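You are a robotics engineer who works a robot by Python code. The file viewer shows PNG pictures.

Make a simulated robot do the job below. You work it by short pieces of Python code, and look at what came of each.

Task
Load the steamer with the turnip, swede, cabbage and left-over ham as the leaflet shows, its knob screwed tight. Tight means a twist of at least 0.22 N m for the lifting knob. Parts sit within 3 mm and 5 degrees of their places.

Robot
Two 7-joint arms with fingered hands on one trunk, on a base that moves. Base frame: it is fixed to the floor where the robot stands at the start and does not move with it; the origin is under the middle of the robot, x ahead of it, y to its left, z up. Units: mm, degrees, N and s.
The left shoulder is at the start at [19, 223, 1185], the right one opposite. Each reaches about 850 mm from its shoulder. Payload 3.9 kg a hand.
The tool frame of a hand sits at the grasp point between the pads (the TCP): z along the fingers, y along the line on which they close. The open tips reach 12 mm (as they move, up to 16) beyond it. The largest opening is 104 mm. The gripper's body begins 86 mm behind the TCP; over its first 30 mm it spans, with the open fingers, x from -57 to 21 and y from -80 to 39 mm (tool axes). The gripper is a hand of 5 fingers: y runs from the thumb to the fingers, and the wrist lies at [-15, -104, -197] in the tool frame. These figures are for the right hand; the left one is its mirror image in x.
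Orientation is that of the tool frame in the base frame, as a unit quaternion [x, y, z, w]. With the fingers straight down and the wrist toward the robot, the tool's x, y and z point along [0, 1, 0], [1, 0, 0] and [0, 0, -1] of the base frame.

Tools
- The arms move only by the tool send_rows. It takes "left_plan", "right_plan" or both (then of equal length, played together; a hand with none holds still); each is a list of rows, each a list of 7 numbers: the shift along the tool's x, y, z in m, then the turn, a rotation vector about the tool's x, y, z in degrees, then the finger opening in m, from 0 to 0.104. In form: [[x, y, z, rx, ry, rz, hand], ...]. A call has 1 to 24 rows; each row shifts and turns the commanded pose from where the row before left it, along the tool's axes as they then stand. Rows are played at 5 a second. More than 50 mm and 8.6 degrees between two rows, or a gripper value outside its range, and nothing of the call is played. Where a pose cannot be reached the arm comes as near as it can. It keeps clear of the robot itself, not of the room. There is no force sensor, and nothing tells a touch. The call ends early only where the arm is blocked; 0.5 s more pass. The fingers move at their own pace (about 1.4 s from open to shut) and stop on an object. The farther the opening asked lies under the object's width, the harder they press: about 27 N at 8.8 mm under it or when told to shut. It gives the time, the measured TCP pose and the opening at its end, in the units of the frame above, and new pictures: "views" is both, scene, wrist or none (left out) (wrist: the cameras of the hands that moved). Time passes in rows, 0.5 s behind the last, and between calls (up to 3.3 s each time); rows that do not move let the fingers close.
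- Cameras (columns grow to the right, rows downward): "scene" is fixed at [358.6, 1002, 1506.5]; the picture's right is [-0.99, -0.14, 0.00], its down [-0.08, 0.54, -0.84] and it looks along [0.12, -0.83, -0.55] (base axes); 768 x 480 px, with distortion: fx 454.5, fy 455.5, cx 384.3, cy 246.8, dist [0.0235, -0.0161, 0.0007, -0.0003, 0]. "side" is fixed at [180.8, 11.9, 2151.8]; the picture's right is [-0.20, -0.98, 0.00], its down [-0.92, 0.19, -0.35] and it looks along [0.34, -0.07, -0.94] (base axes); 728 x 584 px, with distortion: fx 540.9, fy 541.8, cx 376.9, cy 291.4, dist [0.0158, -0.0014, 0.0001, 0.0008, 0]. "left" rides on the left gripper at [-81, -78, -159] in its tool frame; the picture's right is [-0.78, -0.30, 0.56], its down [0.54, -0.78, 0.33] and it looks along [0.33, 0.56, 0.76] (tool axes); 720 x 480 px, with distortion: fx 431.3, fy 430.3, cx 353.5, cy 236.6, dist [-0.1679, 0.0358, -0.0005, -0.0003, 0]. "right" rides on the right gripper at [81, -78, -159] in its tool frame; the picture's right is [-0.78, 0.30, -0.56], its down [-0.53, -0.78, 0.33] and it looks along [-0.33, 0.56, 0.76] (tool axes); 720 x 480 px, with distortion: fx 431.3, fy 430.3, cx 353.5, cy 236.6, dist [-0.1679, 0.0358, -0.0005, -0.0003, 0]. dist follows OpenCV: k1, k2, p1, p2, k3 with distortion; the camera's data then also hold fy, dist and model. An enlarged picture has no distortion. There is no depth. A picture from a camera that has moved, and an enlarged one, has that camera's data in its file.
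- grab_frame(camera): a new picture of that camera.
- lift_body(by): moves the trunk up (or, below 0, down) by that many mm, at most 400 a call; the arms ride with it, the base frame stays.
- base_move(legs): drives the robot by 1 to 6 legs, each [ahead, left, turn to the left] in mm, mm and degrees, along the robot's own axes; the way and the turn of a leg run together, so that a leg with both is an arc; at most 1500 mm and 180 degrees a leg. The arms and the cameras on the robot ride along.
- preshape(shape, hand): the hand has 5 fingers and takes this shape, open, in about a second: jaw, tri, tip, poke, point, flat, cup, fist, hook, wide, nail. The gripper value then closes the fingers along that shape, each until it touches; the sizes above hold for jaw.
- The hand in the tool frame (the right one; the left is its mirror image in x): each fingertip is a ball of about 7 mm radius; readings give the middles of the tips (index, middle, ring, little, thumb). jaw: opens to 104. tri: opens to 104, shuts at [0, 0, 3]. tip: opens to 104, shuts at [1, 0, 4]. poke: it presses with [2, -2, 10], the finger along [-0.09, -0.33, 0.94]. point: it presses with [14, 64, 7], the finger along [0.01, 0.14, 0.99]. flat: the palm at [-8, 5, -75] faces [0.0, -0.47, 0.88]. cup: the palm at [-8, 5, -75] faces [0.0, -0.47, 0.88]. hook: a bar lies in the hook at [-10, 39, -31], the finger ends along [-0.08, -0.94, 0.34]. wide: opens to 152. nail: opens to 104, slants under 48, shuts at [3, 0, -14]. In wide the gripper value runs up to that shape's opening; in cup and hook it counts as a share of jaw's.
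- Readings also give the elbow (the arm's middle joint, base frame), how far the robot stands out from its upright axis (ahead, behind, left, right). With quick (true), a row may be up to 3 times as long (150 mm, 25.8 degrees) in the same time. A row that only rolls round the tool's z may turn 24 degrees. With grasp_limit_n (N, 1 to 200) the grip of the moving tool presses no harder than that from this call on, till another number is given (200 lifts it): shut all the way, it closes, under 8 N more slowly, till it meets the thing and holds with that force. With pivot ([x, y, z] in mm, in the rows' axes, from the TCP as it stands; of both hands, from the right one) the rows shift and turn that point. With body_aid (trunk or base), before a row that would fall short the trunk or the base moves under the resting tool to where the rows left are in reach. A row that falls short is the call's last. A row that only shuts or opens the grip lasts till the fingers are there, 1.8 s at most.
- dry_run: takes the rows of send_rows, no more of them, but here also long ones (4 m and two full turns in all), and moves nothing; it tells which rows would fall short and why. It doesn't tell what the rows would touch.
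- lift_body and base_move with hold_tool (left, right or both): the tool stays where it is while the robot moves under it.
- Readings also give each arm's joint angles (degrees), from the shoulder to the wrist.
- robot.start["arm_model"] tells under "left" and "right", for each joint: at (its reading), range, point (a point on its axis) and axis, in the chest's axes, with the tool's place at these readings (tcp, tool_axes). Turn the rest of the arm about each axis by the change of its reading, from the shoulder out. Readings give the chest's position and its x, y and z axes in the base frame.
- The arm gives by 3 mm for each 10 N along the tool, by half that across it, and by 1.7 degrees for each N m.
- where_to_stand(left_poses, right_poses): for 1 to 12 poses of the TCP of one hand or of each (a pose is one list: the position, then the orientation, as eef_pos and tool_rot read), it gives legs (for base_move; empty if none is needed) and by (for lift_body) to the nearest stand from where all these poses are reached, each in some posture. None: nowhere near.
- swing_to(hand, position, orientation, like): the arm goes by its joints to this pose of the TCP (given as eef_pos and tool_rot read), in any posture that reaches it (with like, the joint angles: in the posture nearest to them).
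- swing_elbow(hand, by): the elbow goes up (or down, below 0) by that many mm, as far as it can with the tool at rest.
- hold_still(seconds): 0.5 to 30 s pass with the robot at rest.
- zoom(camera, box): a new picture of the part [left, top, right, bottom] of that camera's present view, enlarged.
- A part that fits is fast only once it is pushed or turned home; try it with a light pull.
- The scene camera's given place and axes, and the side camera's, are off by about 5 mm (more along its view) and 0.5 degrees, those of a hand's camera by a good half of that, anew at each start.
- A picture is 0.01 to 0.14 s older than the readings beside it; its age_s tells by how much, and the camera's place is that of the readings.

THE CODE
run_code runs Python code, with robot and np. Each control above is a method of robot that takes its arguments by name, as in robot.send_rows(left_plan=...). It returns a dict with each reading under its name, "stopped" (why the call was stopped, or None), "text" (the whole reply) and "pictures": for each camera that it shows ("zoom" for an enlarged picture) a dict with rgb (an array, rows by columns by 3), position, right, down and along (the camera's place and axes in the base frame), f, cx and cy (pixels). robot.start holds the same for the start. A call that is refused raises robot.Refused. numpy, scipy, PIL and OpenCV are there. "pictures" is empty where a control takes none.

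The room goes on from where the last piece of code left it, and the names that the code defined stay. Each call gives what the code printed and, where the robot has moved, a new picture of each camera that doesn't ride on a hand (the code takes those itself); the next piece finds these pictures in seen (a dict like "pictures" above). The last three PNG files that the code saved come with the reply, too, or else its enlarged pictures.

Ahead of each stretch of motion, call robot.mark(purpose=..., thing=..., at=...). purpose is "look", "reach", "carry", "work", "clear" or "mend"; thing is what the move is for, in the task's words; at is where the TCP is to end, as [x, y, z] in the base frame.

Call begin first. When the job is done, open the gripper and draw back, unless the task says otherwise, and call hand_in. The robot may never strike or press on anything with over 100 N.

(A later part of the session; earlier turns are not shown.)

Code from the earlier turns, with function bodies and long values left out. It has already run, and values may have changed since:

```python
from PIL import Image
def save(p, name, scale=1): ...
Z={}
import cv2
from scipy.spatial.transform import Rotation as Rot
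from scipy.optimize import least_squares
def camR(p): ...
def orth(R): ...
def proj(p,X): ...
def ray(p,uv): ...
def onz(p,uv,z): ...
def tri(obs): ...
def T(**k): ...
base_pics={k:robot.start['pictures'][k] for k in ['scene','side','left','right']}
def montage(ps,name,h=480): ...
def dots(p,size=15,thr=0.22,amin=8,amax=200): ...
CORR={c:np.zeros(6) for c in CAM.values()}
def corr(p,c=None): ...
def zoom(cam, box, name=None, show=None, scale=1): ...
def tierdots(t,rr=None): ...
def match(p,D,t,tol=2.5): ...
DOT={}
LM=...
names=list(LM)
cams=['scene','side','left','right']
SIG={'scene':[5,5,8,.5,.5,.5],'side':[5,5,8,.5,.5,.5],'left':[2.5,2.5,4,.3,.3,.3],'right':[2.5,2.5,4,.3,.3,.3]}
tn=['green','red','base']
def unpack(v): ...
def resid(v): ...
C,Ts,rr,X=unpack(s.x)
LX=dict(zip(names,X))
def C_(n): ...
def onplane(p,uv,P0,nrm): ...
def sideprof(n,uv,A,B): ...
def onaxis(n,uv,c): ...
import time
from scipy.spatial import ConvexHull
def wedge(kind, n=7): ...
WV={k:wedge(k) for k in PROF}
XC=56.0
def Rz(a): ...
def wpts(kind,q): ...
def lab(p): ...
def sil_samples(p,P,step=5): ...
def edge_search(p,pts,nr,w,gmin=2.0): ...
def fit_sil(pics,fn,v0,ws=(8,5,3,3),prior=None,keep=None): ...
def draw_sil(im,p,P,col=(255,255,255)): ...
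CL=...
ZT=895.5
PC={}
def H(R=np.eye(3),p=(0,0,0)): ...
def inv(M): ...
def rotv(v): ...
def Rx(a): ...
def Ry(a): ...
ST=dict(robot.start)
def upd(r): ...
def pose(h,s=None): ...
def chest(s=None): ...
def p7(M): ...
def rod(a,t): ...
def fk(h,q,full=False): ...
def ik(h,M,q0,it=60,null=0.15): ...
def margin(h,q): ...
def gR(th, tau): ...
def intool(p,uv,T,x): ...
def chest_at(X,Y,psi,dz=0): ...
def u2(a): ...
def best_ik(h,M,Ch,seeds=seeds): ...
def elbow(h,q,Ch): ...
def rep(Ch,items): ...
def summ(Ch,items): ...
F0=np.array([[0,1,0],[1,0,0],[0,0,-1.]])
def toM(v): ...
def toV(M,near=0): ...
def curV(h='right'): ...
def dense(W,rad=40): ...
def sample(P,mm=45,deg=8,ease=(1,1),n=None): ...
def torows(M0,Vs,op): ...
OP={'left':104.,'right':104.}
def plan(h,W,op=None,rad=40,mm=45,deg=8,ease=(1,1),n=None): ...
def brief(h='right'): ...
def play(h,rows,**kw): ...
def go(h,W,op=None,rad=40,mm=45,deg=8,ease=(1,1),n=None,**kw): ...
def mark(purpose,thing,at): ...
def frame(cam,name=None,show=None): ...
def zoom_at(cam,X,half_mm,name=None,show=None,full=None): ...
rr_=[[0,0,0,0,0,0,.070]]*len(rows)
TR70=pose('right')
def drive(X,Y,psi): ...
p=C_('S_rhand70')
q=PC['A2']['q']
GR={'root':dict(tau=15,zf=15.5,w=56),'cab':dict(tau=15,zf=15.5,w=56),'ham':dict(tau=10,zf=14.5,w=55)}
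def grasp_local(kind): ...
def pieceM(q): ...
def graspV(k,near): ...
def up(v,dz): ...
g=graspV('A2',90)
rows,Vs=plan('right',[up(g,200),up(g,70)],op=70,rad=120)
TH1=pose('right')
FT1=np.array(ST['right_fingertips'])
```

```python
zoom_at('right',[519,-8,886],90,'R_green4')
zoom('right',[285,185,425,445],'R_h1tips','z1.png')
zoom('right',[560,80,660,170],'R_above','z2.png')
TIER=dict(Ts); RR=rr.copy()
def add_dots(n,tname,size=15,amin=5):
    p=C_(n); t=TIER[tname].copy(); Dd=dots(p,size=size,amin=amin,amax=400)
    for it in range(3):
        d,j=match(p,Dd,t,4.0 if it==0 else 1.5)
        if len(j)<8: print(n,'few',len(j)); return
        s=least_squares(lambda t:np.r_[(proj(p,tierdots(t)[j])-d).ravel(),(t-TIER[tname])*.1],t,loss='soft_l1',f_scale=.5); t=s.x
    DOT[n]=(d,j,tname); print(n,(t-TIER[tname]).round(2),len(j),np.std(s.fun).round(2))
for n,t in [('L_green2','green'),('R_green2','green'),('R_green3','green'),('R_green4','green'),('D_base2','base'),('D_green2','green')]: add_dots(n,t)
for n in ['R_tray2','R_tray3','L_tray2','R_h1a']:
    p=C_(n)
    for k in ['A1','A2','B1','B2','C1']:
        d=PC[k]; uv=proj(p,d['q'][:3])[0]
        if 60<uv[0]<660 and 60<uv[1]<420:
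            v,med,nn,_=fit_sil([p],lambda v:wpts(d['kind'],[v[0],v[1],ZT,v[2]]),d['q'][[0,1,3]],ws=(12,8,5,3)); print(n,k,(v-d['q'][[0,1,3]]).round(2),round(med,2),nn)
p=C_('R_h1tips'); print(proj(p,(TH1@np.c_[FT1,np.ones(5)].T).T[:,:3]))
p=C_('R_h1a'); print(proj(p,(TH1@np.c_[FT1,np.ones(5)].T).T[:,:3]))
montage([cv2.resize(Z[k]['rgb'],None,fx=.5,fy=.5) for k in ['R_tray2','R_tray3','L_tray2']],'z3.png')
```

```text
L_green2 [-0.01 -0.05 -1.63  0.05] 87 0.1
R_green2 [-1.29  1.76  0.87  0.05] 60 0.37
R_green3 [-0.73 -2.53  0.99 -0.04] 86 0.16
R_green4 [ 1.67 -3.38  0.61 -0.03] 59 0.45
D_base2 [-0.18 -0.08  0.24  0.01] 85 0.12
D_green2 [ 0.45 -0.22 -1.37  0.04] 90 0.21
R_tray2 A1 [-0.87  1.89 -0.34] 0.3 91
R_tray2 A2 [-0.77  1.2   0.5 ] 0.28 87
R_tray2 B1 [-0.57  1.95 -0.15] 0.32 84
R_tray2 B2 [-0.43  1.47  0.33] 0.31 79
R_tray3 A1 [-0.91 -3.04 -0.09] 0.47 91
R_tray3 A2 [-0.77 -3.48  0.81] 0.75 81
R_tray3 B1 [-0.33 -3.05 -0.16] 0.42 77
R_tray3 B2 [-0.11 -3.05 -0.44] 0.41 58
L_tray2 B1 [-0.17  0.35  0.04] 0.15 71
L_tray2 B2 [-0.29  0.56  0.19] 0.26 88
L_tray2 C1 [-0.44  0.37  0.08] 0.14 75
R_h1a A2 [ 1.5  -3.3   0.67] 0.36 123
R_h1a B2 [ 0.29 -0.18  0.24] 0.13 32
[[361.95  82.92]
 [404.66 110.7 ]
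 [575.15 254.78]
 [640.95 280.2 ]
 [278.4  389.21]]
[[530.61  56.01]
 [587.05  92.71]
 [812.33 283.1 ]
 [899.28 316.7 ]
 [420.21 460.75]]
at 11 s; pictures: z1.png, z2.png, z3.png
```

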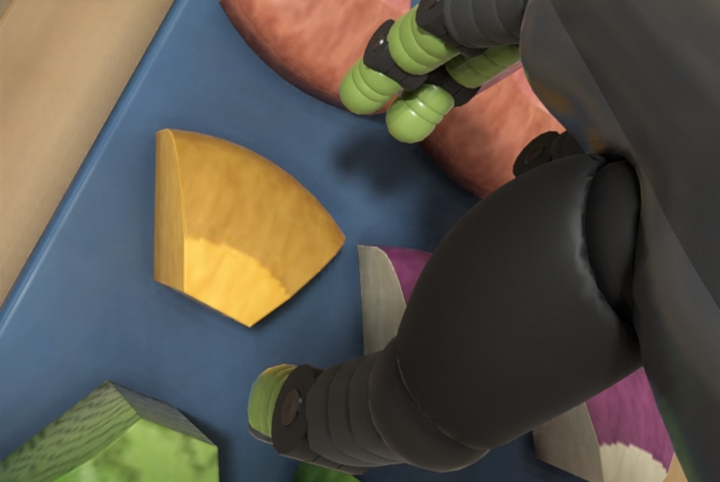

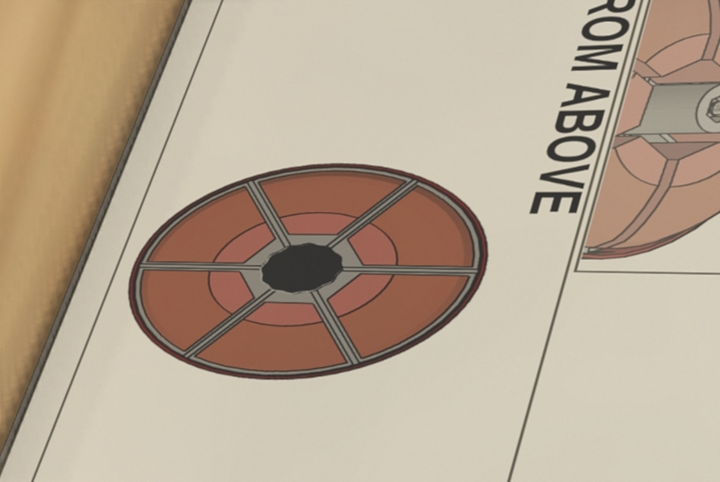

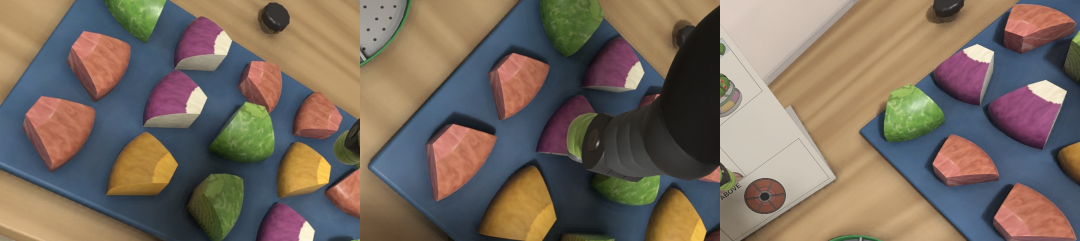

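```python
def wcorr(p,c,odo,pn=None):
    q=corr(p,c)
    R=camR(q); P=q['position']
    if pn is not None:
        R=R@rotv(pn[3:]).T; P=P+pn[:3]
    if odo is not None:
        A=Rz(odo[2]); O=np.array([500,0,0.]); P=A@(P-O)+O+[odo[0],odo[1],0]; R=R@A.T
    q['position']=P; q['right'],q['down'],q['along']=R; return q
GRP={}  # picture -> (stand, pose group)
for n in Z:
    if n[0] in 'LR':
        GRP[n]=(0,n[0]+'0')
for n in ['L_green2','L_tray2']: GRP[n]=(0,'L1')
for n in ['R_green2','R_tray2']: GRP[n]=(0,'R1')
for n in ['R_green3','R_tray3']: GRP[n]=(1,'R2')
for n in ['R_h1','R_h1a','R_green4','R_h1tips','R_above']: GRP[n]=(1,'R3')
SIL={}
def add_sil(n,k,p=None):
    p=p or C_(n); d=PC[k]
    v,med,nn,obs=fit_sil([p],lambda v:wpts(d['kind'],[v[0],v[1],ZT,v[2]]),d['q'][[0,1,3]],ws=(12,8,5,3,3))
    _,a,b,t,nr,e=obs[0]; P=wpts(d['kind'],[v[0],v[1],ZT,v[2]]); r=((proj(p,P[a]*(1-t)+P[b]*t)-e)*nr).sum(1); ok=np.abs(r)<1.2
    SIL[(n,k)]=(a[ok],b[ok],t[ok],nr[ok],e[ok])
for n,ks in {'R_tray1':'A1 A2 B1 B2 C1 C2','R_tray2':'A1 A2 B1 B2 C2','R_tray3':'A1 B1','L_tray1':'B1 C1','L_tray2':'B1 B2 C1','R_h1a':'A2','D_tray1':'A2 B1 B2 C1 C2 A1','S_tray1':'A1 B1 C1'}.items():
    for k in ks.split(): add_sil(n,k)
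PK=['A1','A2','B1','B2','C1','C2']
def hw(T,x): return (T@np.r_[x,1])[:3]
# fingertips: (picture, uv, tool pose, tip in tool, stand, sigma)
TIPS=[('S_rhand70',(510,384),TR70,[0.3,-43.3,3.1],0,2.5),('S_rhand70',(240,385),TR70,[8.2,41.2,3.3],0,2.5)]
TIPH=[('R_h1a',(530,68),TH1,FT1[0],2.5),('R_h1a',(593,104),TH1,FT1[1],2.5)]
groups=sorted({g for s_,g in GRP.values()})
blocks=[('c_'+c,CORR[c]) for c in cams]+[('t_'+t,TIER[t]) for t in tn]+[('rr',RR),('zt',np.array([ZT])),('odo1',np.array([0,3.,0]))]+[('g_'+g,np.zeros(6)) for g in groups]+[('p_'+k,PC[k]['q'][[0,1,3]]) for k in PK]+[('l_'+k,LX[k]) for k in names]
def pack(bl):
    idx={};o=0
    for n,v in bl: idx[n]=slice(o,o+len(v)); o+=len(v)
    return np.concatenate([v for n,v in bl]),idx
v0,IX=pack(blocks)
used=set(DOT)|{n for n,k in SIL}|{n for k in LM for n in LM[k]}|{'S_rhand70'}
def resid2(v):
    g=lambda n:v[IX[n]]; r=[]; P={}
    for n in used:
        p=Z[n]
        if n in GRP: s_,gg=GRP[n]; P[n]=wcorr(p,g('c_'+p['cam']),g('odo1') if s_ else None,g('g_'+gg))
        else: P[n]=corr(p,g('c_'+p['cam']))
    for c in cams: r.append(g('c_'+c)/SIG[c])
    for gg in groups: r.append(g('g_'+gg)/[.4,.4,.4,.08,.08,.08])
    r.append(g('odo1')/[5,5,.5])
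    for n,(d,j,t) in DOT.items(): r.append(((proj(P[n],tierdots(g('t_'+t),g('rr'))[j])-d)/0.8).ravel())
    for k in names:
        for n,uv in LM[k].items(): r.append((proj(P[n],g('l_'+k))[0]-uv)/1.2)
    for (n,k),(a,b,t,nr,e) in SIL.items():
        q=g('p_'+k); W=wpts(PC[k]['kind'],[q[0],q[1],g('zt')[0],q[2]]); r.append(((proj(P[n],W[a]*(1-t)+W[b]*t)-e)*nr).sum(1)/2.5)
    for n,uv,T,x,s_,sg in TIPS: r.append((proj(P[n],hw(T,x))[0]-uv)/sg)
    for n,uv,T,x,sg in TIPH: r.append((proj(corr(Z[n],g('c_right')),hw(T,x))[0]-uv)/sg)
    r.append([(g('t_green')[2]-g('t_red')[2])/0.2])
    r.append((np.array([g('l_'+k)[2] for k in ['tur_bn','ham_bn','ham_obn','cab_b1','cab_b2','tur2_bn','swe_bn']])-g('zt')[0])/0.4)
    return np.concatenate(r)
t0=time.time(); s=least_squares(resid2,v0,loss='soft_l1',f_scale=1.5,max_nfev=25,x_scale='jac'); print(time.time()-t0,s.cost,s.status)
sd=np.sqrt(np.diag(np.linalg.inv(s.jac.T@s.jac)))
for n,ix in IX.items():
    if n[:2]!='l_': print(n,s.x[ix].round(2),(s.x[ix]-v0[ix]).round(2),sd[ix].round(2))
print(s.fun[-16:]); SOL=s
```

```text
25.499064922332764 157.30288166169842 2
c_scene [ 0.78 -0.62  7.36 -0.08 -0.27  0.04] [ 0.16 -0.22  2.74 -0.01 -0.04 -0.  ] [3.15 0.97 1.41 0.03 0.11 0.08]
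c_side [-1.99 -4.8   0.7  -0.35  0.29 -0.29] [-3.53  0.51  2.67  0.02  0.11 -0.03] [1.32 1.63 1.05 0.06 0.06 0.12]
c_left [-1.19 -0.19  5.23  0.22 -0.01  0.16] [-0.65  0.08  0.82 -0.   -0.03 -0.01] [0.96 1.   0.78 0.12 0.1  0.12]
c_right [-1.32 -0.14 -1.4   0.06  0.01 -0.26] [-0.71 -1.47  2.74  0.08  0.02 -0.  ] [0.49 0.62 0.77 0.09 0.07 0.12]
t_green [519.23  -7.19 886.1   24.52] [0.47 0.67 0.4  0.04] [0.98 0.85 0.7  0.13]
t_red [550.79 505.07 886.22 -14.83] [ 0.09 -0.8   0.48  0.01] [2.06 1.12 0.74 0.13]
t_base [480.91 245.25 896.29  15.64] [0.3  0.13 0.55 0.01] [1.49 0.93 0.72 0.13]
rr [32.41 47.69 62.95 74.38] [-0.11 -0.15 -0.2  -0.24] [0.04 0.05 0.06 0.07]
zt [895.86] [0.36] [0.68]
odo1 [-0.39  2.31  0.04] [-0.39 -0.69  0.04] [0.88 0.95 0.09]
g_L0 [ 0.12  0.04 -0.6  -0.01  0.01  0.01] [ 0.12  0.04 -0.6  -0.01  0.01  0.01] [0.37 0.36 0.48 0.06 0.06 0.06]
g_L1 [-0.09 -0.    0.56  0.01 -0.01 -0.03] [-0.09 -0.    0.56  0.01 -0.01 -0.03] [0.37 0.36 0.48 0.06 0.06 0.06]
g_R0 [-0.43  0.13 -0.04  0.05  0.05  0.03] [-0.43  0.13 -0.04  0.05  0.05  0.03] [0.45 0.38 0.37 0.07 0.06 0.07]
g_R1 [-0.04 -0.12 -0.21 -0.06  0.05 -0.04] [-0.04 -0.12 -0.21 -0.06  0.05 -0.04] [0.36 0.38 0.35 0.06 0.06 0.06]
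g_R2 [-0.13 -0.14 -0.58 -0.03  0.06 -0.01] [-0.13 -0.14 -0.58 -0.03  0.06 -0.01] [0.39 0.4  0.41 0.06 0.07 0.06]
g_R3 [ 0.13  0.16  0.51  0.1  -0.01 -0.02] [ 0.13  0.16  0.51  0.1  -0.01 -0.02] [0.39 0.4  0.43 0.07 0.06 0.06]
p_A1 [ 513.94 -219.17  -89.41] [ 0.48  1.34 -0.04] [0.65 0.8  0.3 ]
p_A2 [ 523.9  -307.05   93.86] [0.52 1.35 0.58] [0.58 0.8  0.26]
p_B1 [ 605.32 -208.9   -86.45] [0.47 1.32 0.03] [0.69 0.9  0.27]
p_B2 [ 615.17 -296.62   96.14] [0.44 1.53 0.14] [0.63 0.91 0.39]
p_C1 [ 701.21 -201.93  162.56] [0.24 1.3  0.01] [0.74 1.04 0.33]
p_C2 [ 706.42 -286.32   99.04] [ 0.16  1.47 -0.  ] [0.7  1.05 0.55]
[ 0.83  1.24  1.02  0.46  1.49 -1.53 -0.9  -1.16 -0.63  0.04 -0.14 -0.13  0.31  0.02 -0.17 -0.05]
at 11 s; pictures: none, as the robot has not moved
```

```python
g_=lambda n:SOL.x[IX[n]].copy()
for c in cams: CORR[c]=g_('c_'+c)
for t in tn: TIER[t]=g_('t_'+t)
RR=g_('rr'); ZT=float(g_('zt')[0]); ODO=g_('odo1')
for k,(kind,n,top,bot) in CL.items():
    v,med,nn,_=fit_sil([C_(n)],lambda v:wpts(kind,[v[0],v[1],ZT,v[2]]),PC[k]['q'][[0,1,3]]+[.4,1.3,0],ws=(5,3,3)); PC[k]['q']=np.array([v[0],v[1],ZT,v[2]])
def odoM(o=None):
    o=ODO if o is None else o
    return H(np.eye(3),[500+o[0],o[1],0])@H(Rz(o[2]))@H(np.eye(3),[-500,0,0])
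def rep4(q):
    P=hw(inv(odoM()),q[:3]); return np.r_[P,q[3]-ODO[2]]
def see_piece(k,show='z1.png',ws=(14,9,5,3,3)):
    d=PC[k]; q0=rep4(d['q']); p=corr(zoom_at('right',q0[:3]+[0,0,20],62))
    v,med,nn,obs=fit_sil([p],lambda v:wpts(d['kind'],[v[0],v[1],ZT,v[2]]),q0[[0,1,3]],ws=ws)
    q=np.array([v[0],v[1],ZT,v[2]]); print(k,'seen',q.round(2),'diff',(q-q0).round(2),round(med,2),nn)
    if show:
        im=p['rgb'].copy(); draw_sil(im,p,wpts(d['kind'],q)); Image.fromarray(im).save(show)
    return q
def graspVq(kind,q,near): return toV(pieceM(q)@grasp_local(kind),near)
qA=see_piece('A2'); g=graspVq('root',qA,90); print(g)
mark('reach','swede wedge',g)
go('right',[g],op=70,mm=30,ease=(0,2))
zoom_at('right',qA[:3]+[0,0,20],70,'R_g1','z1.png')
```

```text
A2 seen [ 523.91 -310.2   895.86   93.77] diff [-0.08 -0.95  0.    0.51] 0.46 149
[ 523.86 -309.42  924.47   93.77   15.      0.  ]
t=11.9 right V [ 525.1 -307.   924.1   93.7   14.8    0. ] open 70.6 q [36, 93, -62, 95, 114, -59, -81] elbow [286.0, -451.0, 1275.0] stopped None
at 12 s; pictures: scene, side, z1.png
```

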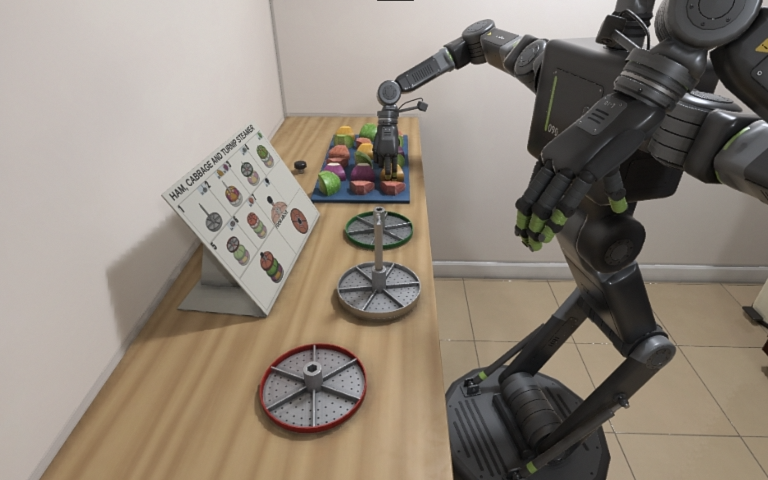

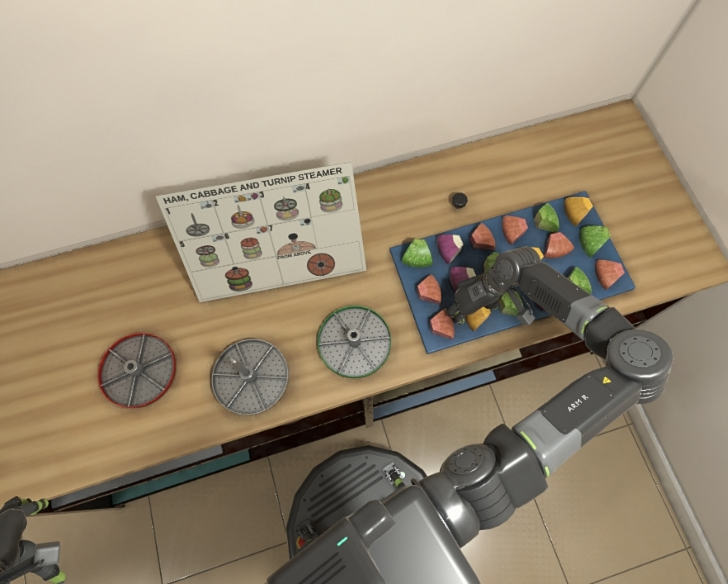

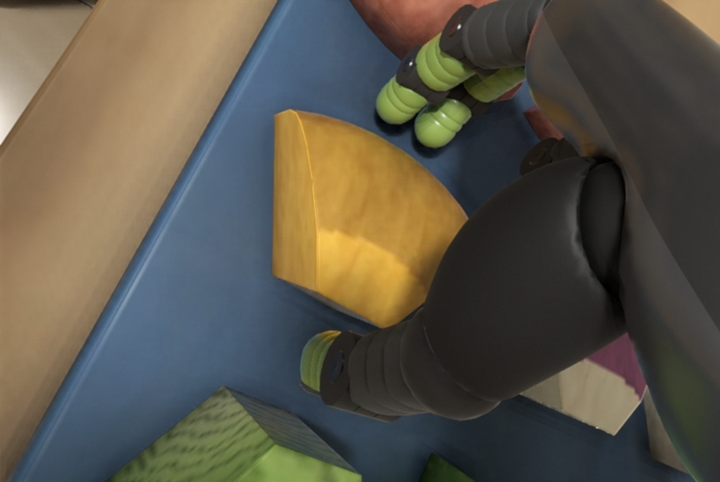

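```python
def camM(p): return H(orth(camR(p)).T,p['position'])
MOUNT={h:inv(pose(h,robot.start))@camM(base_pics[h]) for h in ('left','right')}
print(MOUNT['right'].round(4))
p=frame('right'); print(toV(camM(p)@inv(MOUNT['right']),90), curV())
print(toV(camM(Z['R_h1'])@inv(MOUNT['right']),90), toV(TH1,90))
print((inv(pose('right'))@camM(p)).round(4)); print((inv(TH1)@camM(Z['R_h1'])).round(4))
def not_hand(p,e,nr):
    # drop outline points whose outside or inside is the dark hand
    ok=np.ones(len(e),bool)
    for s_ in (-4,4):
        g=(e+s_*nr).astype(np.float32); I=cv2.remap(p['rgb'],g[:,0:1],g[:,1:2],cv2.INTER_LINEAR,borderMode=cv2.BORDER_REPLICATE)[:,0].astype(float)
        ok&=~((I.max(1)<75)&(I.max(1)-I.min(1)<14))
    return ok
p=C_('R_g1')
v,med,nn,obs=fit_sil([p],lambda v:wpts('root',v),qA,ws=(14,9,5,3,3),keep=not_hand); print(v,med,nn)
im=p['rgb'].copy(); draw_sil(im,p,wpts('root',v)); Image.fromarray(im).save('z1.png')
print(ST['text'])
```

```text
[[  -0.78   -0.54   -0.34   81.83]
 [   0.3    -0.78    0.56  -77.43]
 [  -0.56    0.33    0.76 -159.18]
 [   0.      0.      0.      1.  ]]
[ 526.59 -307.84  924.3    93.74   14.82    0.08] [ 525.1  -307.    924.1    93.7    14.83    0.02]
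[ 525.85 -308.74  996.31   93.32   14.94    0.17] [ 523.5  -307.3   997.     93.25   14.94    0.08]
[[  -0.78   -0.54   -0.33   80.19]
 [   0.3    -0.78    0.56  -78.47]
 [  -0.56    0.33    0.76 -159.19]
 [   0.      0.      0.      1.  ]]
[[  -0.78   -0.54   -0.33   79.25]
 [   0.3    -0.78    0.56  -78.88]
 [  -0.56    0.33    0.76 -158.2 ]
 [   0.      0.      0.      1.  ]]
[ 522.76 -307.96  897.42   93.82] 0.2596481419515722 93
time: 11.9
left_eef_pos: [211.5, 509.5, 1239.2]
left_tool_rot: [0.56, 0.824, -0.072, -0.048]
left_opening: 103.7
left_shape: jaw
left_fingertips: [[-6.0, 58.0, 3.0], [10.8, 59.2, 3.9], [28.5, 60.1, 0.1], [43.0, 56.5, -19.8], [0.5, -59.5, 2.1]]
left_joint angles: [97.0, 87.4, -56.2, 124.3, 97.0, -101.8, 37.3]
left_elbow: [-94.9, 582.0, 1280.9]
right_eef_pos: [525.1, -307.0, 924.1]
right_tool_rot: [-0.032, 0.991, -0.129, 0.004]
right_opening: 70.6
right_shape: tri
right_fingertips: [[8.2, 41.2, 3.3], [-8.3, 42.8, 4.5], [-24.8, -7.1, -54.7], [-36.8, -7.9, -61.6], [0.3, -43.3, 3.1]]
right_joint angles: [36.2, 92.9, -61.5, 95.1, 114.5, -58.8, -81.2]
right_elbow: [285.6, -451.4, 1275.1]
right joints allow a turn about the tool's z of: [40.0, -130.0]
trunk travel left (down, up): [-380.0, 11.0]
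robot x, y, heading: [69.7, 54.5, 21.4]
stands out: [381.0, 310.0, 617.0, 616.0]
chest position: [40.3, 44.4, 1266.6]
chest axes: [[0.9313, 0.3643, -0.0002], [-0.3643, 0.9313, 0.0004], [0.0004, -0.0003, 1.0]]
at 12 s; pictures: z1.png
```

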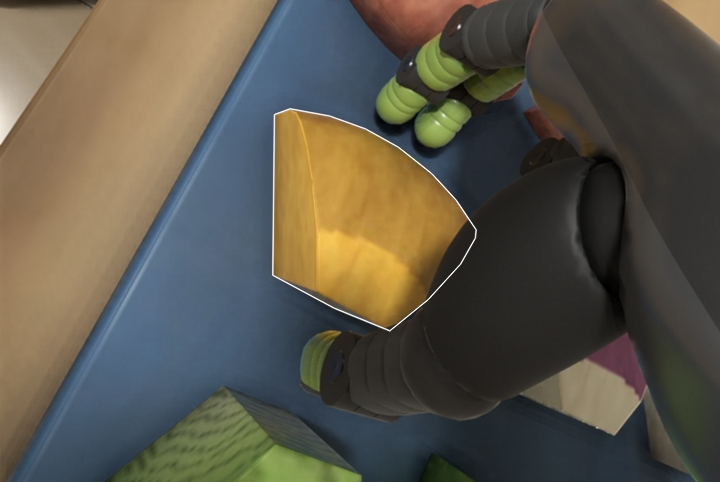

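```python
MS=[inv(pose('right',robot.start))@camM(base_pics['right']), inv(TH1)@camM(Z['R_h1']), inv(pose('right'))@camM(Z['R_g1'])]
Ml=inv(pose('left',robot.start))@camM(base_pics['left']); Sx=np.diag([-1,1,1,1.]); MS.append(Sx@Ml@Sx)
print([m[:3,3] for m in MS], [Rot.from_matrix(m[:3,:3]).as_rotvec(degrees=True) for m in MS])
MN={'right':H(Rot.from_matrix(np.array([m[:3,:3] for m in MS])).mean().as_matrix(),[80.8,-78.2,-159.0])}; MN['left']=Sx@MN['right']@Sx
def toolof(p): return camM(p)@inv(MN[p['cam']])
TH1c=toolof(Z['R_h1a'])
TIPH=[('R_h1a',(530,68),TH1c,FT1[0],2.5),('R_h1a',(593,104),TH1c,FT1[1],2.5)]
blocks=[(n,SOL.x[ix]) for n,ix in IX.items()]; v0,IX=pack(blocks)
add=lambda: None
s=least_squares(resid2,v0,loss='soft_l1',f_scale=1.5,max_nfev=8,x_scale='jac'); SOL=s
for n in ['c_right','c_side','zt','odo1','t_base','t_green','g_R3','p_A2']: print(n,g_(n).round(2),(g_(n)-v0[IX[n]]).round(2))
for c in cams: CORR[c]=g_('c_'+c)
for t in tn: TIER[t]=g_('t_'+t)
RR=g_('rr'); ZT=float(g_('zt')[0]); ODO=g_('odo1')
p=C_('R_g1'); v,med,nn,obs=fit_sil([p],lambda v:wpts('root',v),[523,-308,896.5,93.8],ws=(9,5,3,3),keep=not_hand,prior=lambda v:[(v[2]-ZT)*2]); print(v,med,nn)
Tn=toolof(Z['R_g1']); print('tool',toV(Tn,90),'wanted',graspVq('root',v,90))
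```

```text
[array([  81.83,  -77.43, -159.18]), array([  79.25,  -78.88, -158.2 ]), array([  80.19,  -78.47, -159.19]), array([  81.  ,  -78.66, -159.77])] [array([-38.73,  38.51, 143.58]), array([-38.6 ,  38.56, 143.55]), array([-38.65,  38.56, 143.57]), array([-38.67,  38.57, 143.43])]
c_right [-1.15  1.11 -1.04  0.09  0.04 -0.26] [0.16 1.25 0.36 0.03 0.03 0.  ]
c_side [-0.93 -4.57  0.93 -0.35  0.28 -0.3 ] [ 1.06  0.23  0.23  0.   -0.   -0.01]
zt [895.52] [-0.34]
odo1 [-1.35  2.19  0.03] [-0.96 -0.12 -0.01]
t_base [480.56 244.32 895.94  15.64] [-0.35 -0.93 -0.35  0.01]
t_green [518.92  -8.13 885.76  24.53] [-0.31 -0.94 -0.34  0.01]
g_R3 [-0.03  0.09  0.5   0.06  0.   -0.  ] [-0.15 -0.07 -0.01 -0.03  0.01  0.01]
p_A2 [ 523.63 -307.99   93.87] [-0.27 -0.94  0.01]
[ 523.77 -308.62  897.1    93.8 ] 0.32419967147177514 93
tool [ 525.7  -307.22  924.33   93.67   14.83    0.04] wanted [ 523.72 -307.84  925.72   93.8    15.      0.  ]
at 12 s; pictures: none, as the robot has not moved
```

```python
def rel_rows(h,Tfrom,Vs,op): return torows(Tfrom,Vs,op)
tv=graspVq('root',[v[0],v[1],ZT+.6,v[3]],90)
rows=torows(Tn,[tv],64)+[[0,0,0,0,0,0,.044]]
r=play('right',rows,grasp_limit_n=10); brief(); print(ST['right_fingertips'])
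def inhand(kind,M0,show='z1.png',ws=(12,8,5,3,3),sig=(3,3,3,3,3,3),pic=None):
    # M0: guess of the wedge's frame in the tool frame
    raw=pic or zoom_at('right',hw(pose('right')@M0,[0,0,18]),62); p=corr(raw); T=toolof(raw); P0=WV[kind]-[XC,0,0]
    Mv=lambda v:M0@H(rotv(v[3:]),v[:3])
    fn=lambda v:(T@Mv(v)@np.c_[P0,np.ones(len(P0))].T).T[:,:3]
    v,med,nn,obs=fit_sil([p],fn,np.zeros(6),ws=ws,keep=not_hand,prior=lambda v:v/np.array(sig)*.5)
    print('in hand shift',v.round(2),round(med,2),nn)
    if show:
        im=p['rgb'].copy(); draw_sil(im,p,fn(v))
        for e in obs[0][5]: cv2.circle(im,(int(e[0]),int(e[1])),1,(255,0,0),-1)
        Image.fromarray(im).save(show)
    return Mv(v),raw
Mh,raw=inhand('root',inv(grasp_local('root')))
```

```text
t=13.4 right V [ 524.2 -307.9  924.5   93.7   15.2   -0.1] open 50.2 q [36, 93, -62, 96, 114, -58, -81] elbow [287.0, -451.0, 1274.0] stopped None
[[7.6, 32.8, 4.7], [-9.2, 32.7, 4.8], [-24.3, -6.5, -60.9], [-36.6, -7.6, -67.3], [0.2, -32.8, 3.8]]
in hand shift [-0.   -0.24  1.91 -5.83 -0.82 -1.02] 0.21 107
at 13 s; pictures: scene, side, z1.png
```

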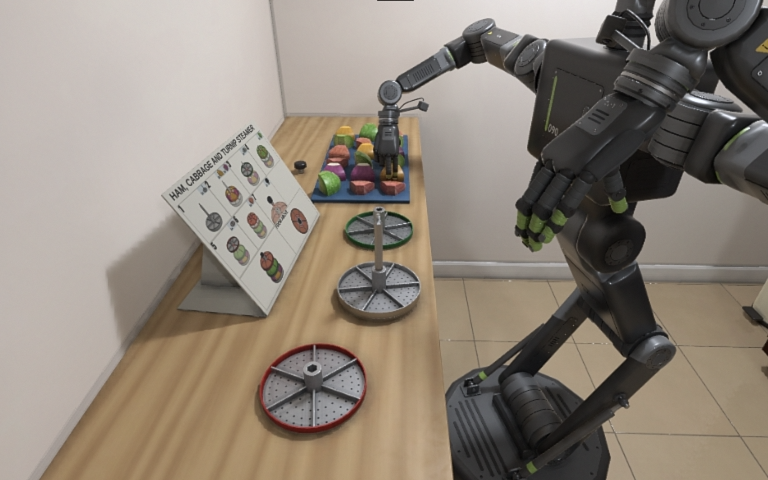

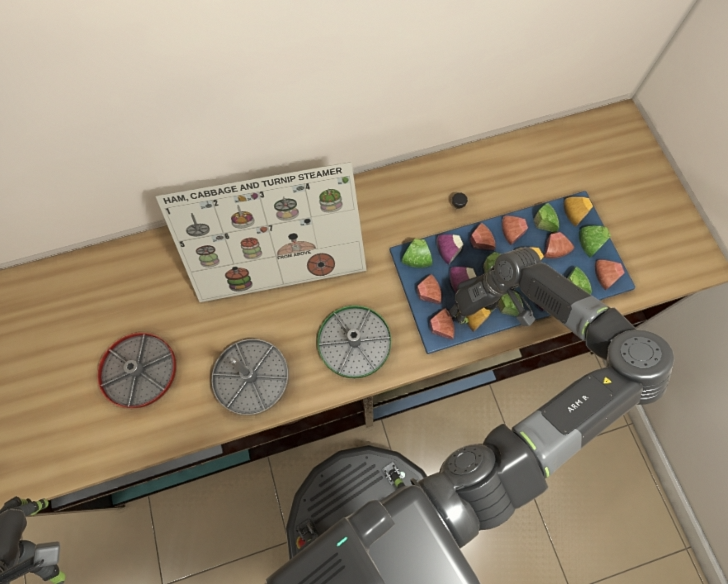

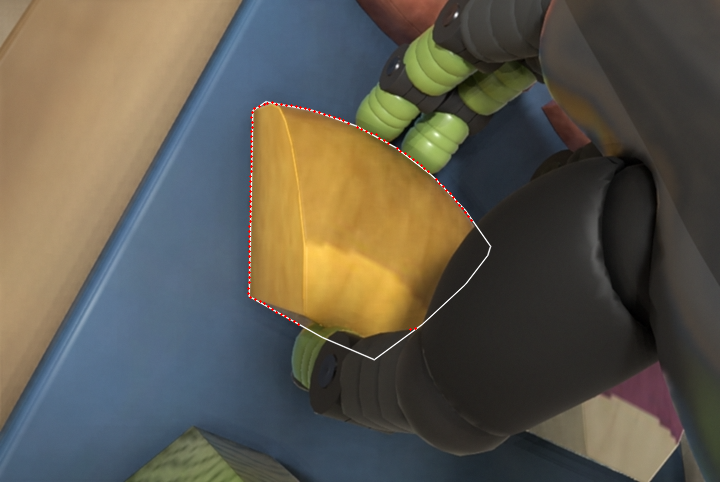

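```python
def world_pts(kind,M): P0=WV[kind]-[XC,0,0]; return (M@np.c_[P0,np.ones(len(P0))].T).T[:,:3]
Mw=odoM()@toolof(raw)@Mh
for i,c in enumerate(['scene','side']):
    p=corr(zoom_at(c,Mw[:3,3]+[0,0,20],60)); im=p['rgb'].copy(); draw_sil(im,p,world_pts('root',Mw)); Image.fromarray(im).save(f'z{i+1}.png')
zoom('right',[250,190,430,440],None,'z3.png');
```

```text
at 13 s; pictures: z1.png, z2.png, z3.png
```

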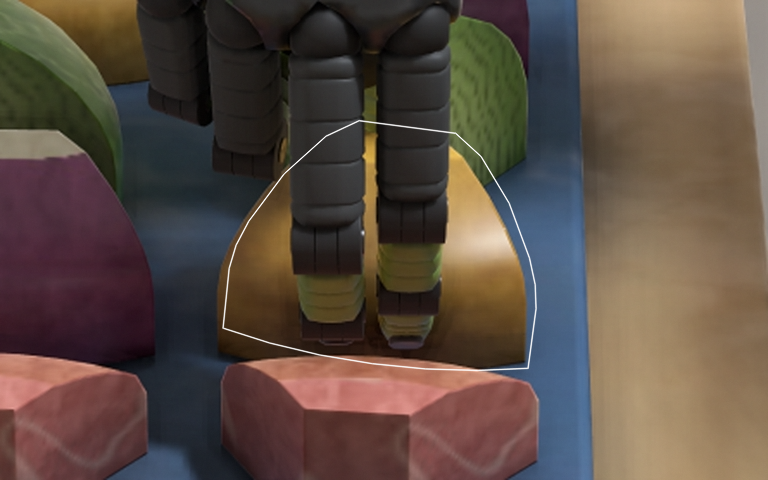

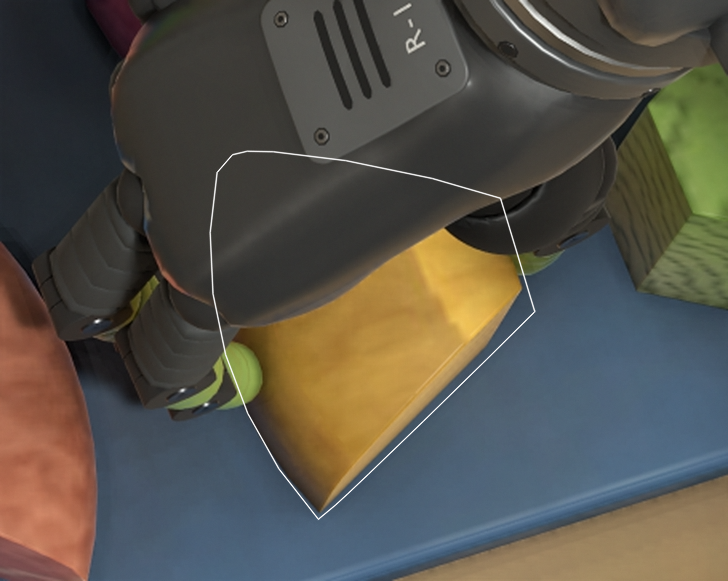

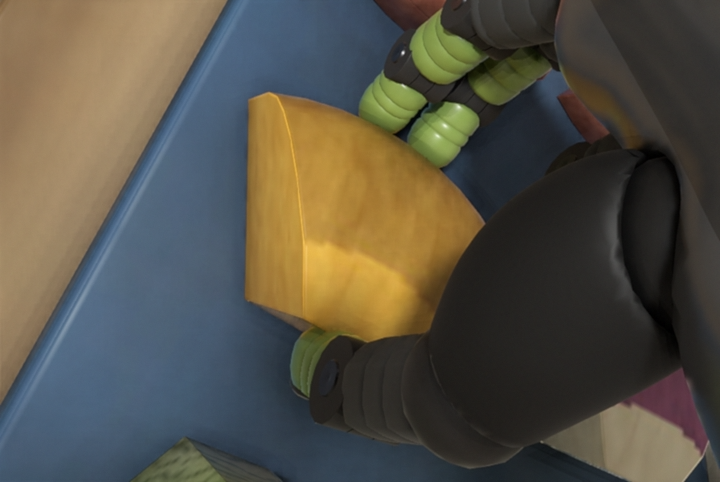

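```python
HK={'root':40.,'cab':52.,'ham':32.}
FG=np.array([(0,1),(.22,.94),(.45,.80),(.70,.59),(.86,.40),(.95,.22),(1,0)])
DIM=dict(ri=29.3,ro=83.,hw=12.1,r0=46.,z0=16.)
def wmodel(kind,FG=None,D=None,Hh=None,n=7):
    FG=globals()['FG'] if FG is None else FG; D=D or DIM; Hh=Hh or HK[kind]
    ri,ro,hw_=D['ri'],D['ro'],D['hw']
    pr=[(D['r0']+(ro-D['r0'])*f,D['z0']+(Hh-D['z0'])*g) for f,g in FG]+[(ro,0)]
    V=[(ri,s*hw_,z) for s in(-1,1) for z in (0,Hh)]
    for r,z in pr:
        b=ri*.866+hw_*.5; s=-b+np.sqrt(b*b-(ri*ri+hw_*hw_-r*r)); a=np.arctan2(hw_+.5*s,ri+.866*s)
        V+=[(r*np.cos(t),r*np.sin(t),z) for t in np.linspace(-a,a,n)]
    return np.array(V)-[XC,0,0]
NP_=len(FG)+1
SIDE={-1:[0,1]+[4+7*i for i in range(NP_)], 1:[2,3]+[4+7*i+6 for i in range(NP_)]}
def edge_samples(p,P,step=5):
    S=[sil_samples(p,P,step)]; uv=proj(p,P); hull=ConvexHull(uv); hv=hull.vertices; hs={(min(a,b),max(a,b)) for a,b in zip(hv,np.roll(hv,-1))}
    c=P.mean(0); segs=set()
    for loop in (SIDE[-1],SIDE[1],[0,1,3,2]):
        nrm=np.cross(P[loop[1]]-P[loop[0]],P[loop[-1]]-P[loop[0]]); nrm/=np.linalg.norm(nrm)
        if nrm@(P[loop[0]]-c)<0: nrm=-nrm
        v=p['position']-P[loop[0]]
        if nrm@v/np.linalg.norm(v)>0.1:
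            for a,b in zip(loop,np.roll(loop,-1)): segs.add((min(a,b),max(a,b)))
    out=[]
    for a,b in segs-hs:
        d=uv[b]-uv[a]; L=np.linalg.norm(d); k=int(round(L/step))
        for t in (np.arange(k)+.5)/max(k,1):
            x=uv[a]+t*d
            if -(hull.equations[:,:2]@x+hull.equations[:,2]).max()>8: out.append((a,b,t,d[1]/L,-d[0]/L))
    if out: S.append(np.array(out))
    return np.concatenate(S)
def fit_edges(items,v0,ws=(8,5,3,3),prior=None,keep=None,gmin=1.2):
    # items: list of (picture, function v -> points)
    v=np.array(v0,float)
    for w in ws:
        obs=[]
        for p,fn in items:
            P=fn(v); S=edge_samples(p,P); a=S[:,0].astype(int); b=S[:,1].astype(int); t=S[:,2:3]; nr=S[:,3:]
            pts=proj(p,P[a]*(1-t)+P[b]*t); e,ok=edge_search(p,pts,nr,w,gmin)
            if keep is not None: ok&=keep(p,e,nr)
            obs.append((p,fn,a[ok],b[ok],t[ok],nr[ok],e[ok]))
        def rs(v):
            r=[]
            for p,fn,a,b,t,nr,e in obs:
                if len(a): P=fn(v); r.append(((proj(p,P[a]*(1-t)+P[b]*t)-e)*nr).sum(1))
            if prior is not None: r.append(prior(v))
            return np.concatenate(r)
        s=least_squares(rs,v,loss='cauchy',f_scale=max(.8,w/4),max_nfev=30); v=s.x
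    return v,np.median(np.abs(s.fun)),len(s.fun),obs
def xf(M,P): return P@M[:3,:3].T+M[:3,3]
def draw_obs(ob,v):
    p,fn,a,b,t,nr,e=ob; im=p['rgb'].copy(); P=fn(v); S=edge_samples(p,P,3); a=S[:,0].astype(int); b=S[:,1].astype(int); t=S[:,2:3]
    for x in proj(p,P[a]*(1-t)+P[b]*t): cv2.circle(im,(int(round(x[0]*16)),int(round(x[1]*16))),10,(255,255,255),-1,cv2.LINE_AA,4)
    return im
sets=[('R_h1a','A2'),('R_g1','A2'),('R_tur','B2'),('R_tur','A2'),('S_tur','B2'),('L_tray1','B2'),('L_tray1','C2'),('S_cab1','C1'),('L_cab1','C1'),('L_cab1','B1'),('S_ham','B1'),('R_tur','A1'),('D_a','B2'),('D_a','C3'),('D_b','C5')]
def shape_of(v,kind):
    fg=FG.copy(); nrm=np.array([[.3,.95],[.5,.87],[.7,.7],[.85,.5],[.95,.3]]); fg[1:6]+=nrm*v[:5,None]
    D=dict(ri=v[5],ro=83.,hw=v[6],r0=v[7],z0=v[8]); return fg,D,v[9+['root','cab','ham'].index(kind)]
items=[]; v0=[0,0,0,0,0,29.3,12.1,46,16,40,52,32]
for i,(n,k) in enumerate(sets):
    p=C_(n); q=PC[k]['q'] if n not in('R_h1a','R_g1') else np.array([523.8,-309,ZT,93.8]); kind=PC[k]['kind']
    vv=fit_sil([p],lambda v:wpts(kind,[v[0],v[1],ZT,v[2]]),q[[0,1,3]],ws=(12,8,5,3),keep=not_hand)[0]
    o=len(v0); v0+=[vv[0],vv[1],ZT,vv[2]]
    items.append((p,lambda v,o=o,kind=kind:xf(pieceM(v[o:o+4]),wmodel(kind,*shape_of(v,kind)))))
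v0=np.array(v0)
vS,med,nn,obs=fit_edges(items,v0,ws=(5,3,3),keep=not_hand,prior=lambda v:np.r_[(v[14::4]-ZT)*1.0,v[:5]*10])
print(vS[:12].round(3),med,nn,(vS[14::4]-ZT).round(1))
for i,j in enumerate([1,7,10]): Image.fromarray(draw_obs(obs[j],vS)).save(f'z{i+1}.png')
```

```text
[-0.04 -0.01  0.01  0.01  0.01 29.06 12.17 47.36 15.77 39.8  51.75 31.53] 0.2336838843810768 2336 [-0.   0.3 -0.2  0.1  0.1  0.  -0.2  0.9 -0.4  0.5  3.2 -0.2 -0.6 -0.4  0.1]
at 13 s; pictures: z1.png, z2.png, z3.png
```

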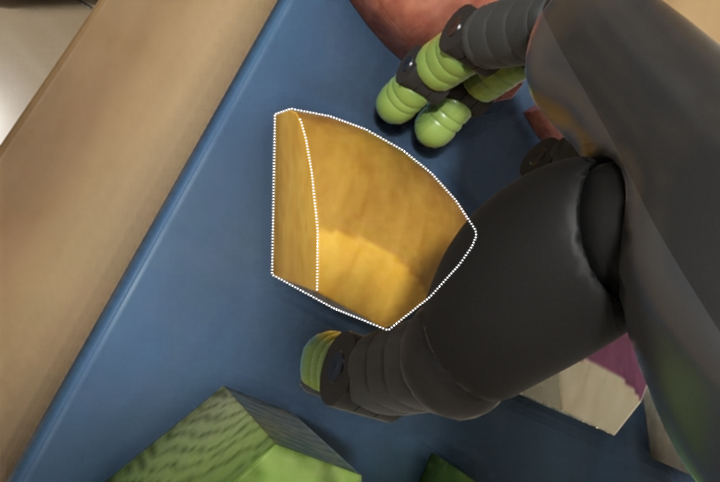

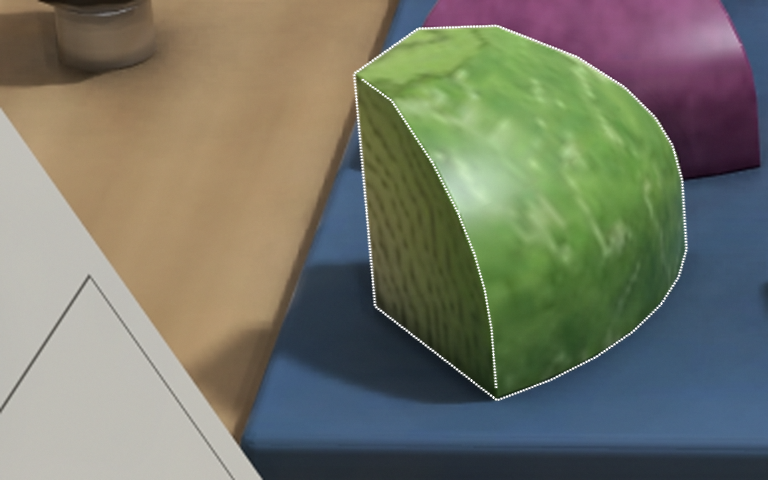

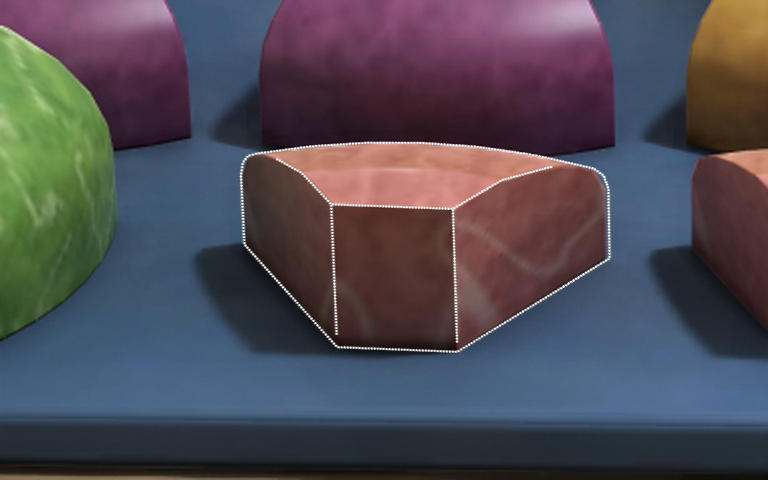

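```python
FG,DIM,_=shape_of(vS,'root'); HK={k:float(vS[9+i]) for i,k in enumerate(['root','cab','ham'])}
WM={k:wmodel(k) for k in HK}
def wpts(kind,q): return xf(pieceM(q),WM[kind])
def sdf(kind,x):
    # distance of points (wedge frame) from the wedge
    from scipy.optimize import minimize
    E=ConvexHull(WM[kind]).equations; out=[]
    for y in np.atleast_2d(x):
        s=minimize(lambda z:((z-y)**2).sum(),[0,0,10],jac=lambda z:2*(z-y),constraints={'type':'ineq','fun':lambda z:-(E[:,:3]@z+E[:,3]),'jac':lambda z:-E[:,:3]},method='SLSQP'); out.append(np.linalg.norm(s.x-y))
    return np.array(out)
def inhand(kind,M0,show='z1.png',ws=(12,8,5,3,3),sig=(3,3,3,3,3,3),extra=()):
    raw=zoom_at('right',hw(pose('right')@M0,[0,0,18]),62); p=corr(raw); T=toolof(raw)
    Mv=lambda v:M0@H(rotv(v[3:6]),v[:3])
    items=[(p,lambda v:xf(T@Mv(v),WM[kind]))]; n=6
    for c in extra:
        pp=corr(zoom_at(c,hw(odoM()@T@M0,[0,0,18]),60))
        items.append((pp,lambda v,n=n:xf(odoM()@T@Mv(v),WM[kind])+v[n:n+3])); n+=3
    sg=np.r_[sig,np.full(n-6,.5)]
    v,med,nn,obs=fit_edges(items,np.zeros(n),ws=ws,keep=not_hand,prior=lambda v:v/sg*.5)
    M=Mv(v); tips=xf(inv(M),np.array(ST['right_fingertips'])[[0,1,4]])
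    print('in hand shift',v.round(2),round(med,2),nn,'tips r,y,z',(tips+[XC,0,0]).round(1).tolist(),'dist',sdf(kind,tips).round(1))
    if show:
        ims=[draw_obs(o,v) for o in obs]
        if len(ims)==1: Image.fromarray(ims[0]).save(show)
        else: montage([cv2.resize(i,None,fx=480/i.shape[0],fy=480/i.shape[0])[:,60:-60] for i in ims],show)
    return M,raw
Mh,raw=inhand('root',inv(grasp_local('root')),'z1.png'); print(toV(toolof(raw)@Mh@H(F0),90))
Mh,raw=inhand('root',inv(grasp_local('root')),'z2.png',extra=('scene','side')); print(toV(toolof(raw)@Mh@H(F0),90))
```

```text
in hand shift [ 0.26 -0.07  0.69 -0.06 -0.09 -0.4 ] 0.22 150 tips r,y,z [[87.0, 7.9, 14.9], [87.0, -8.9, 14.8], [23.9, 0.0, 32.8]] dist [4.6 4.6 5.2]
[ 522.99 -310.15  896.36   93.24    0.1    -0.  ]
in hand shift [ 0.19 -0.2   0.42 -0.39  0.6  -0.64  1.45 -0.57 -0.46  1.29  0.05  0.02] 0.21 338 tips r,y,z [[86.8, 8.0, 15.5], [86.9, -8.8, 15.4], [23.6, -0.2, 32.7]] dist [4.4 4.6 5.5]
[ 523.13 -310.21  896.09   93.      0.79   -0.34]
at 13 s; pictures: z1.png, z2.png
```

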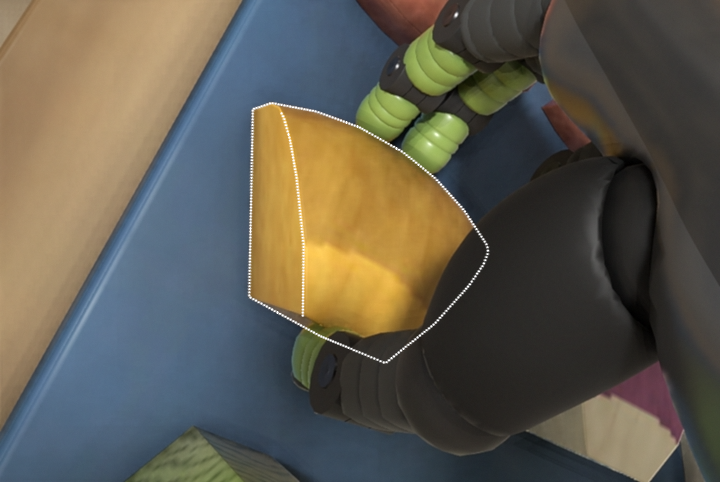

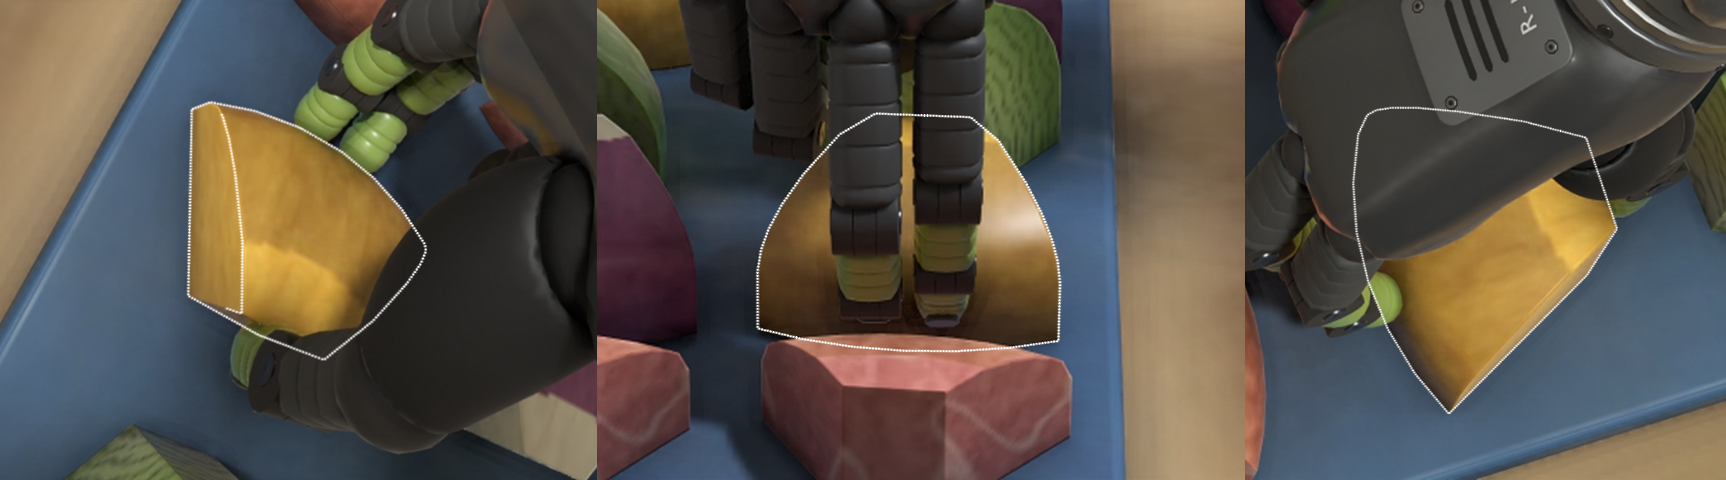

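```python
p=C_('S_rhand'); print(intool(p,[(357,163),(345,160),(380,137),(410,118),(440,80),(276,92),(305,33),(325,195),(343,170),(300,205)],pose('right',robot.start),-15))
p=C_('S_lhand'); print(intool(p,[(418,268),(403,268),(346,212),(385,292),(365,165)],pose('left',robot.start),15))
pL=frame('left','L_park','z1.png')
zoom('scene',[505,0,725,260],'S_lhand2','z2.png'); TL2=pose('left')
```

```text
[[ -15.    -75.77 -112.88]
 [ -15.    -69.66 -114.17]
 [ -15.    -85.65 -124.95]
 [ -15.    -99.24 -133.76]
 [ -15.   -111.52 -150.92]
 [ -15.    -32.16 -144.61]
 [ -15.    -43.56 -170.95]
 [ -15.    -61.58  -97.79]
 [ -15.    -69.21 -109.55]
 [ -15.    -49.57  -92.89]]
[[  15.    -74.   -112.27]
 [  15.    -65.21 -111.99]
 [  15.    -31.2  -142.61]
 [  15.    -55.02  -97.76]
 [  15.    -41.71 -168.64]]
at 13 s; pictures: z1.png, z2.png
```

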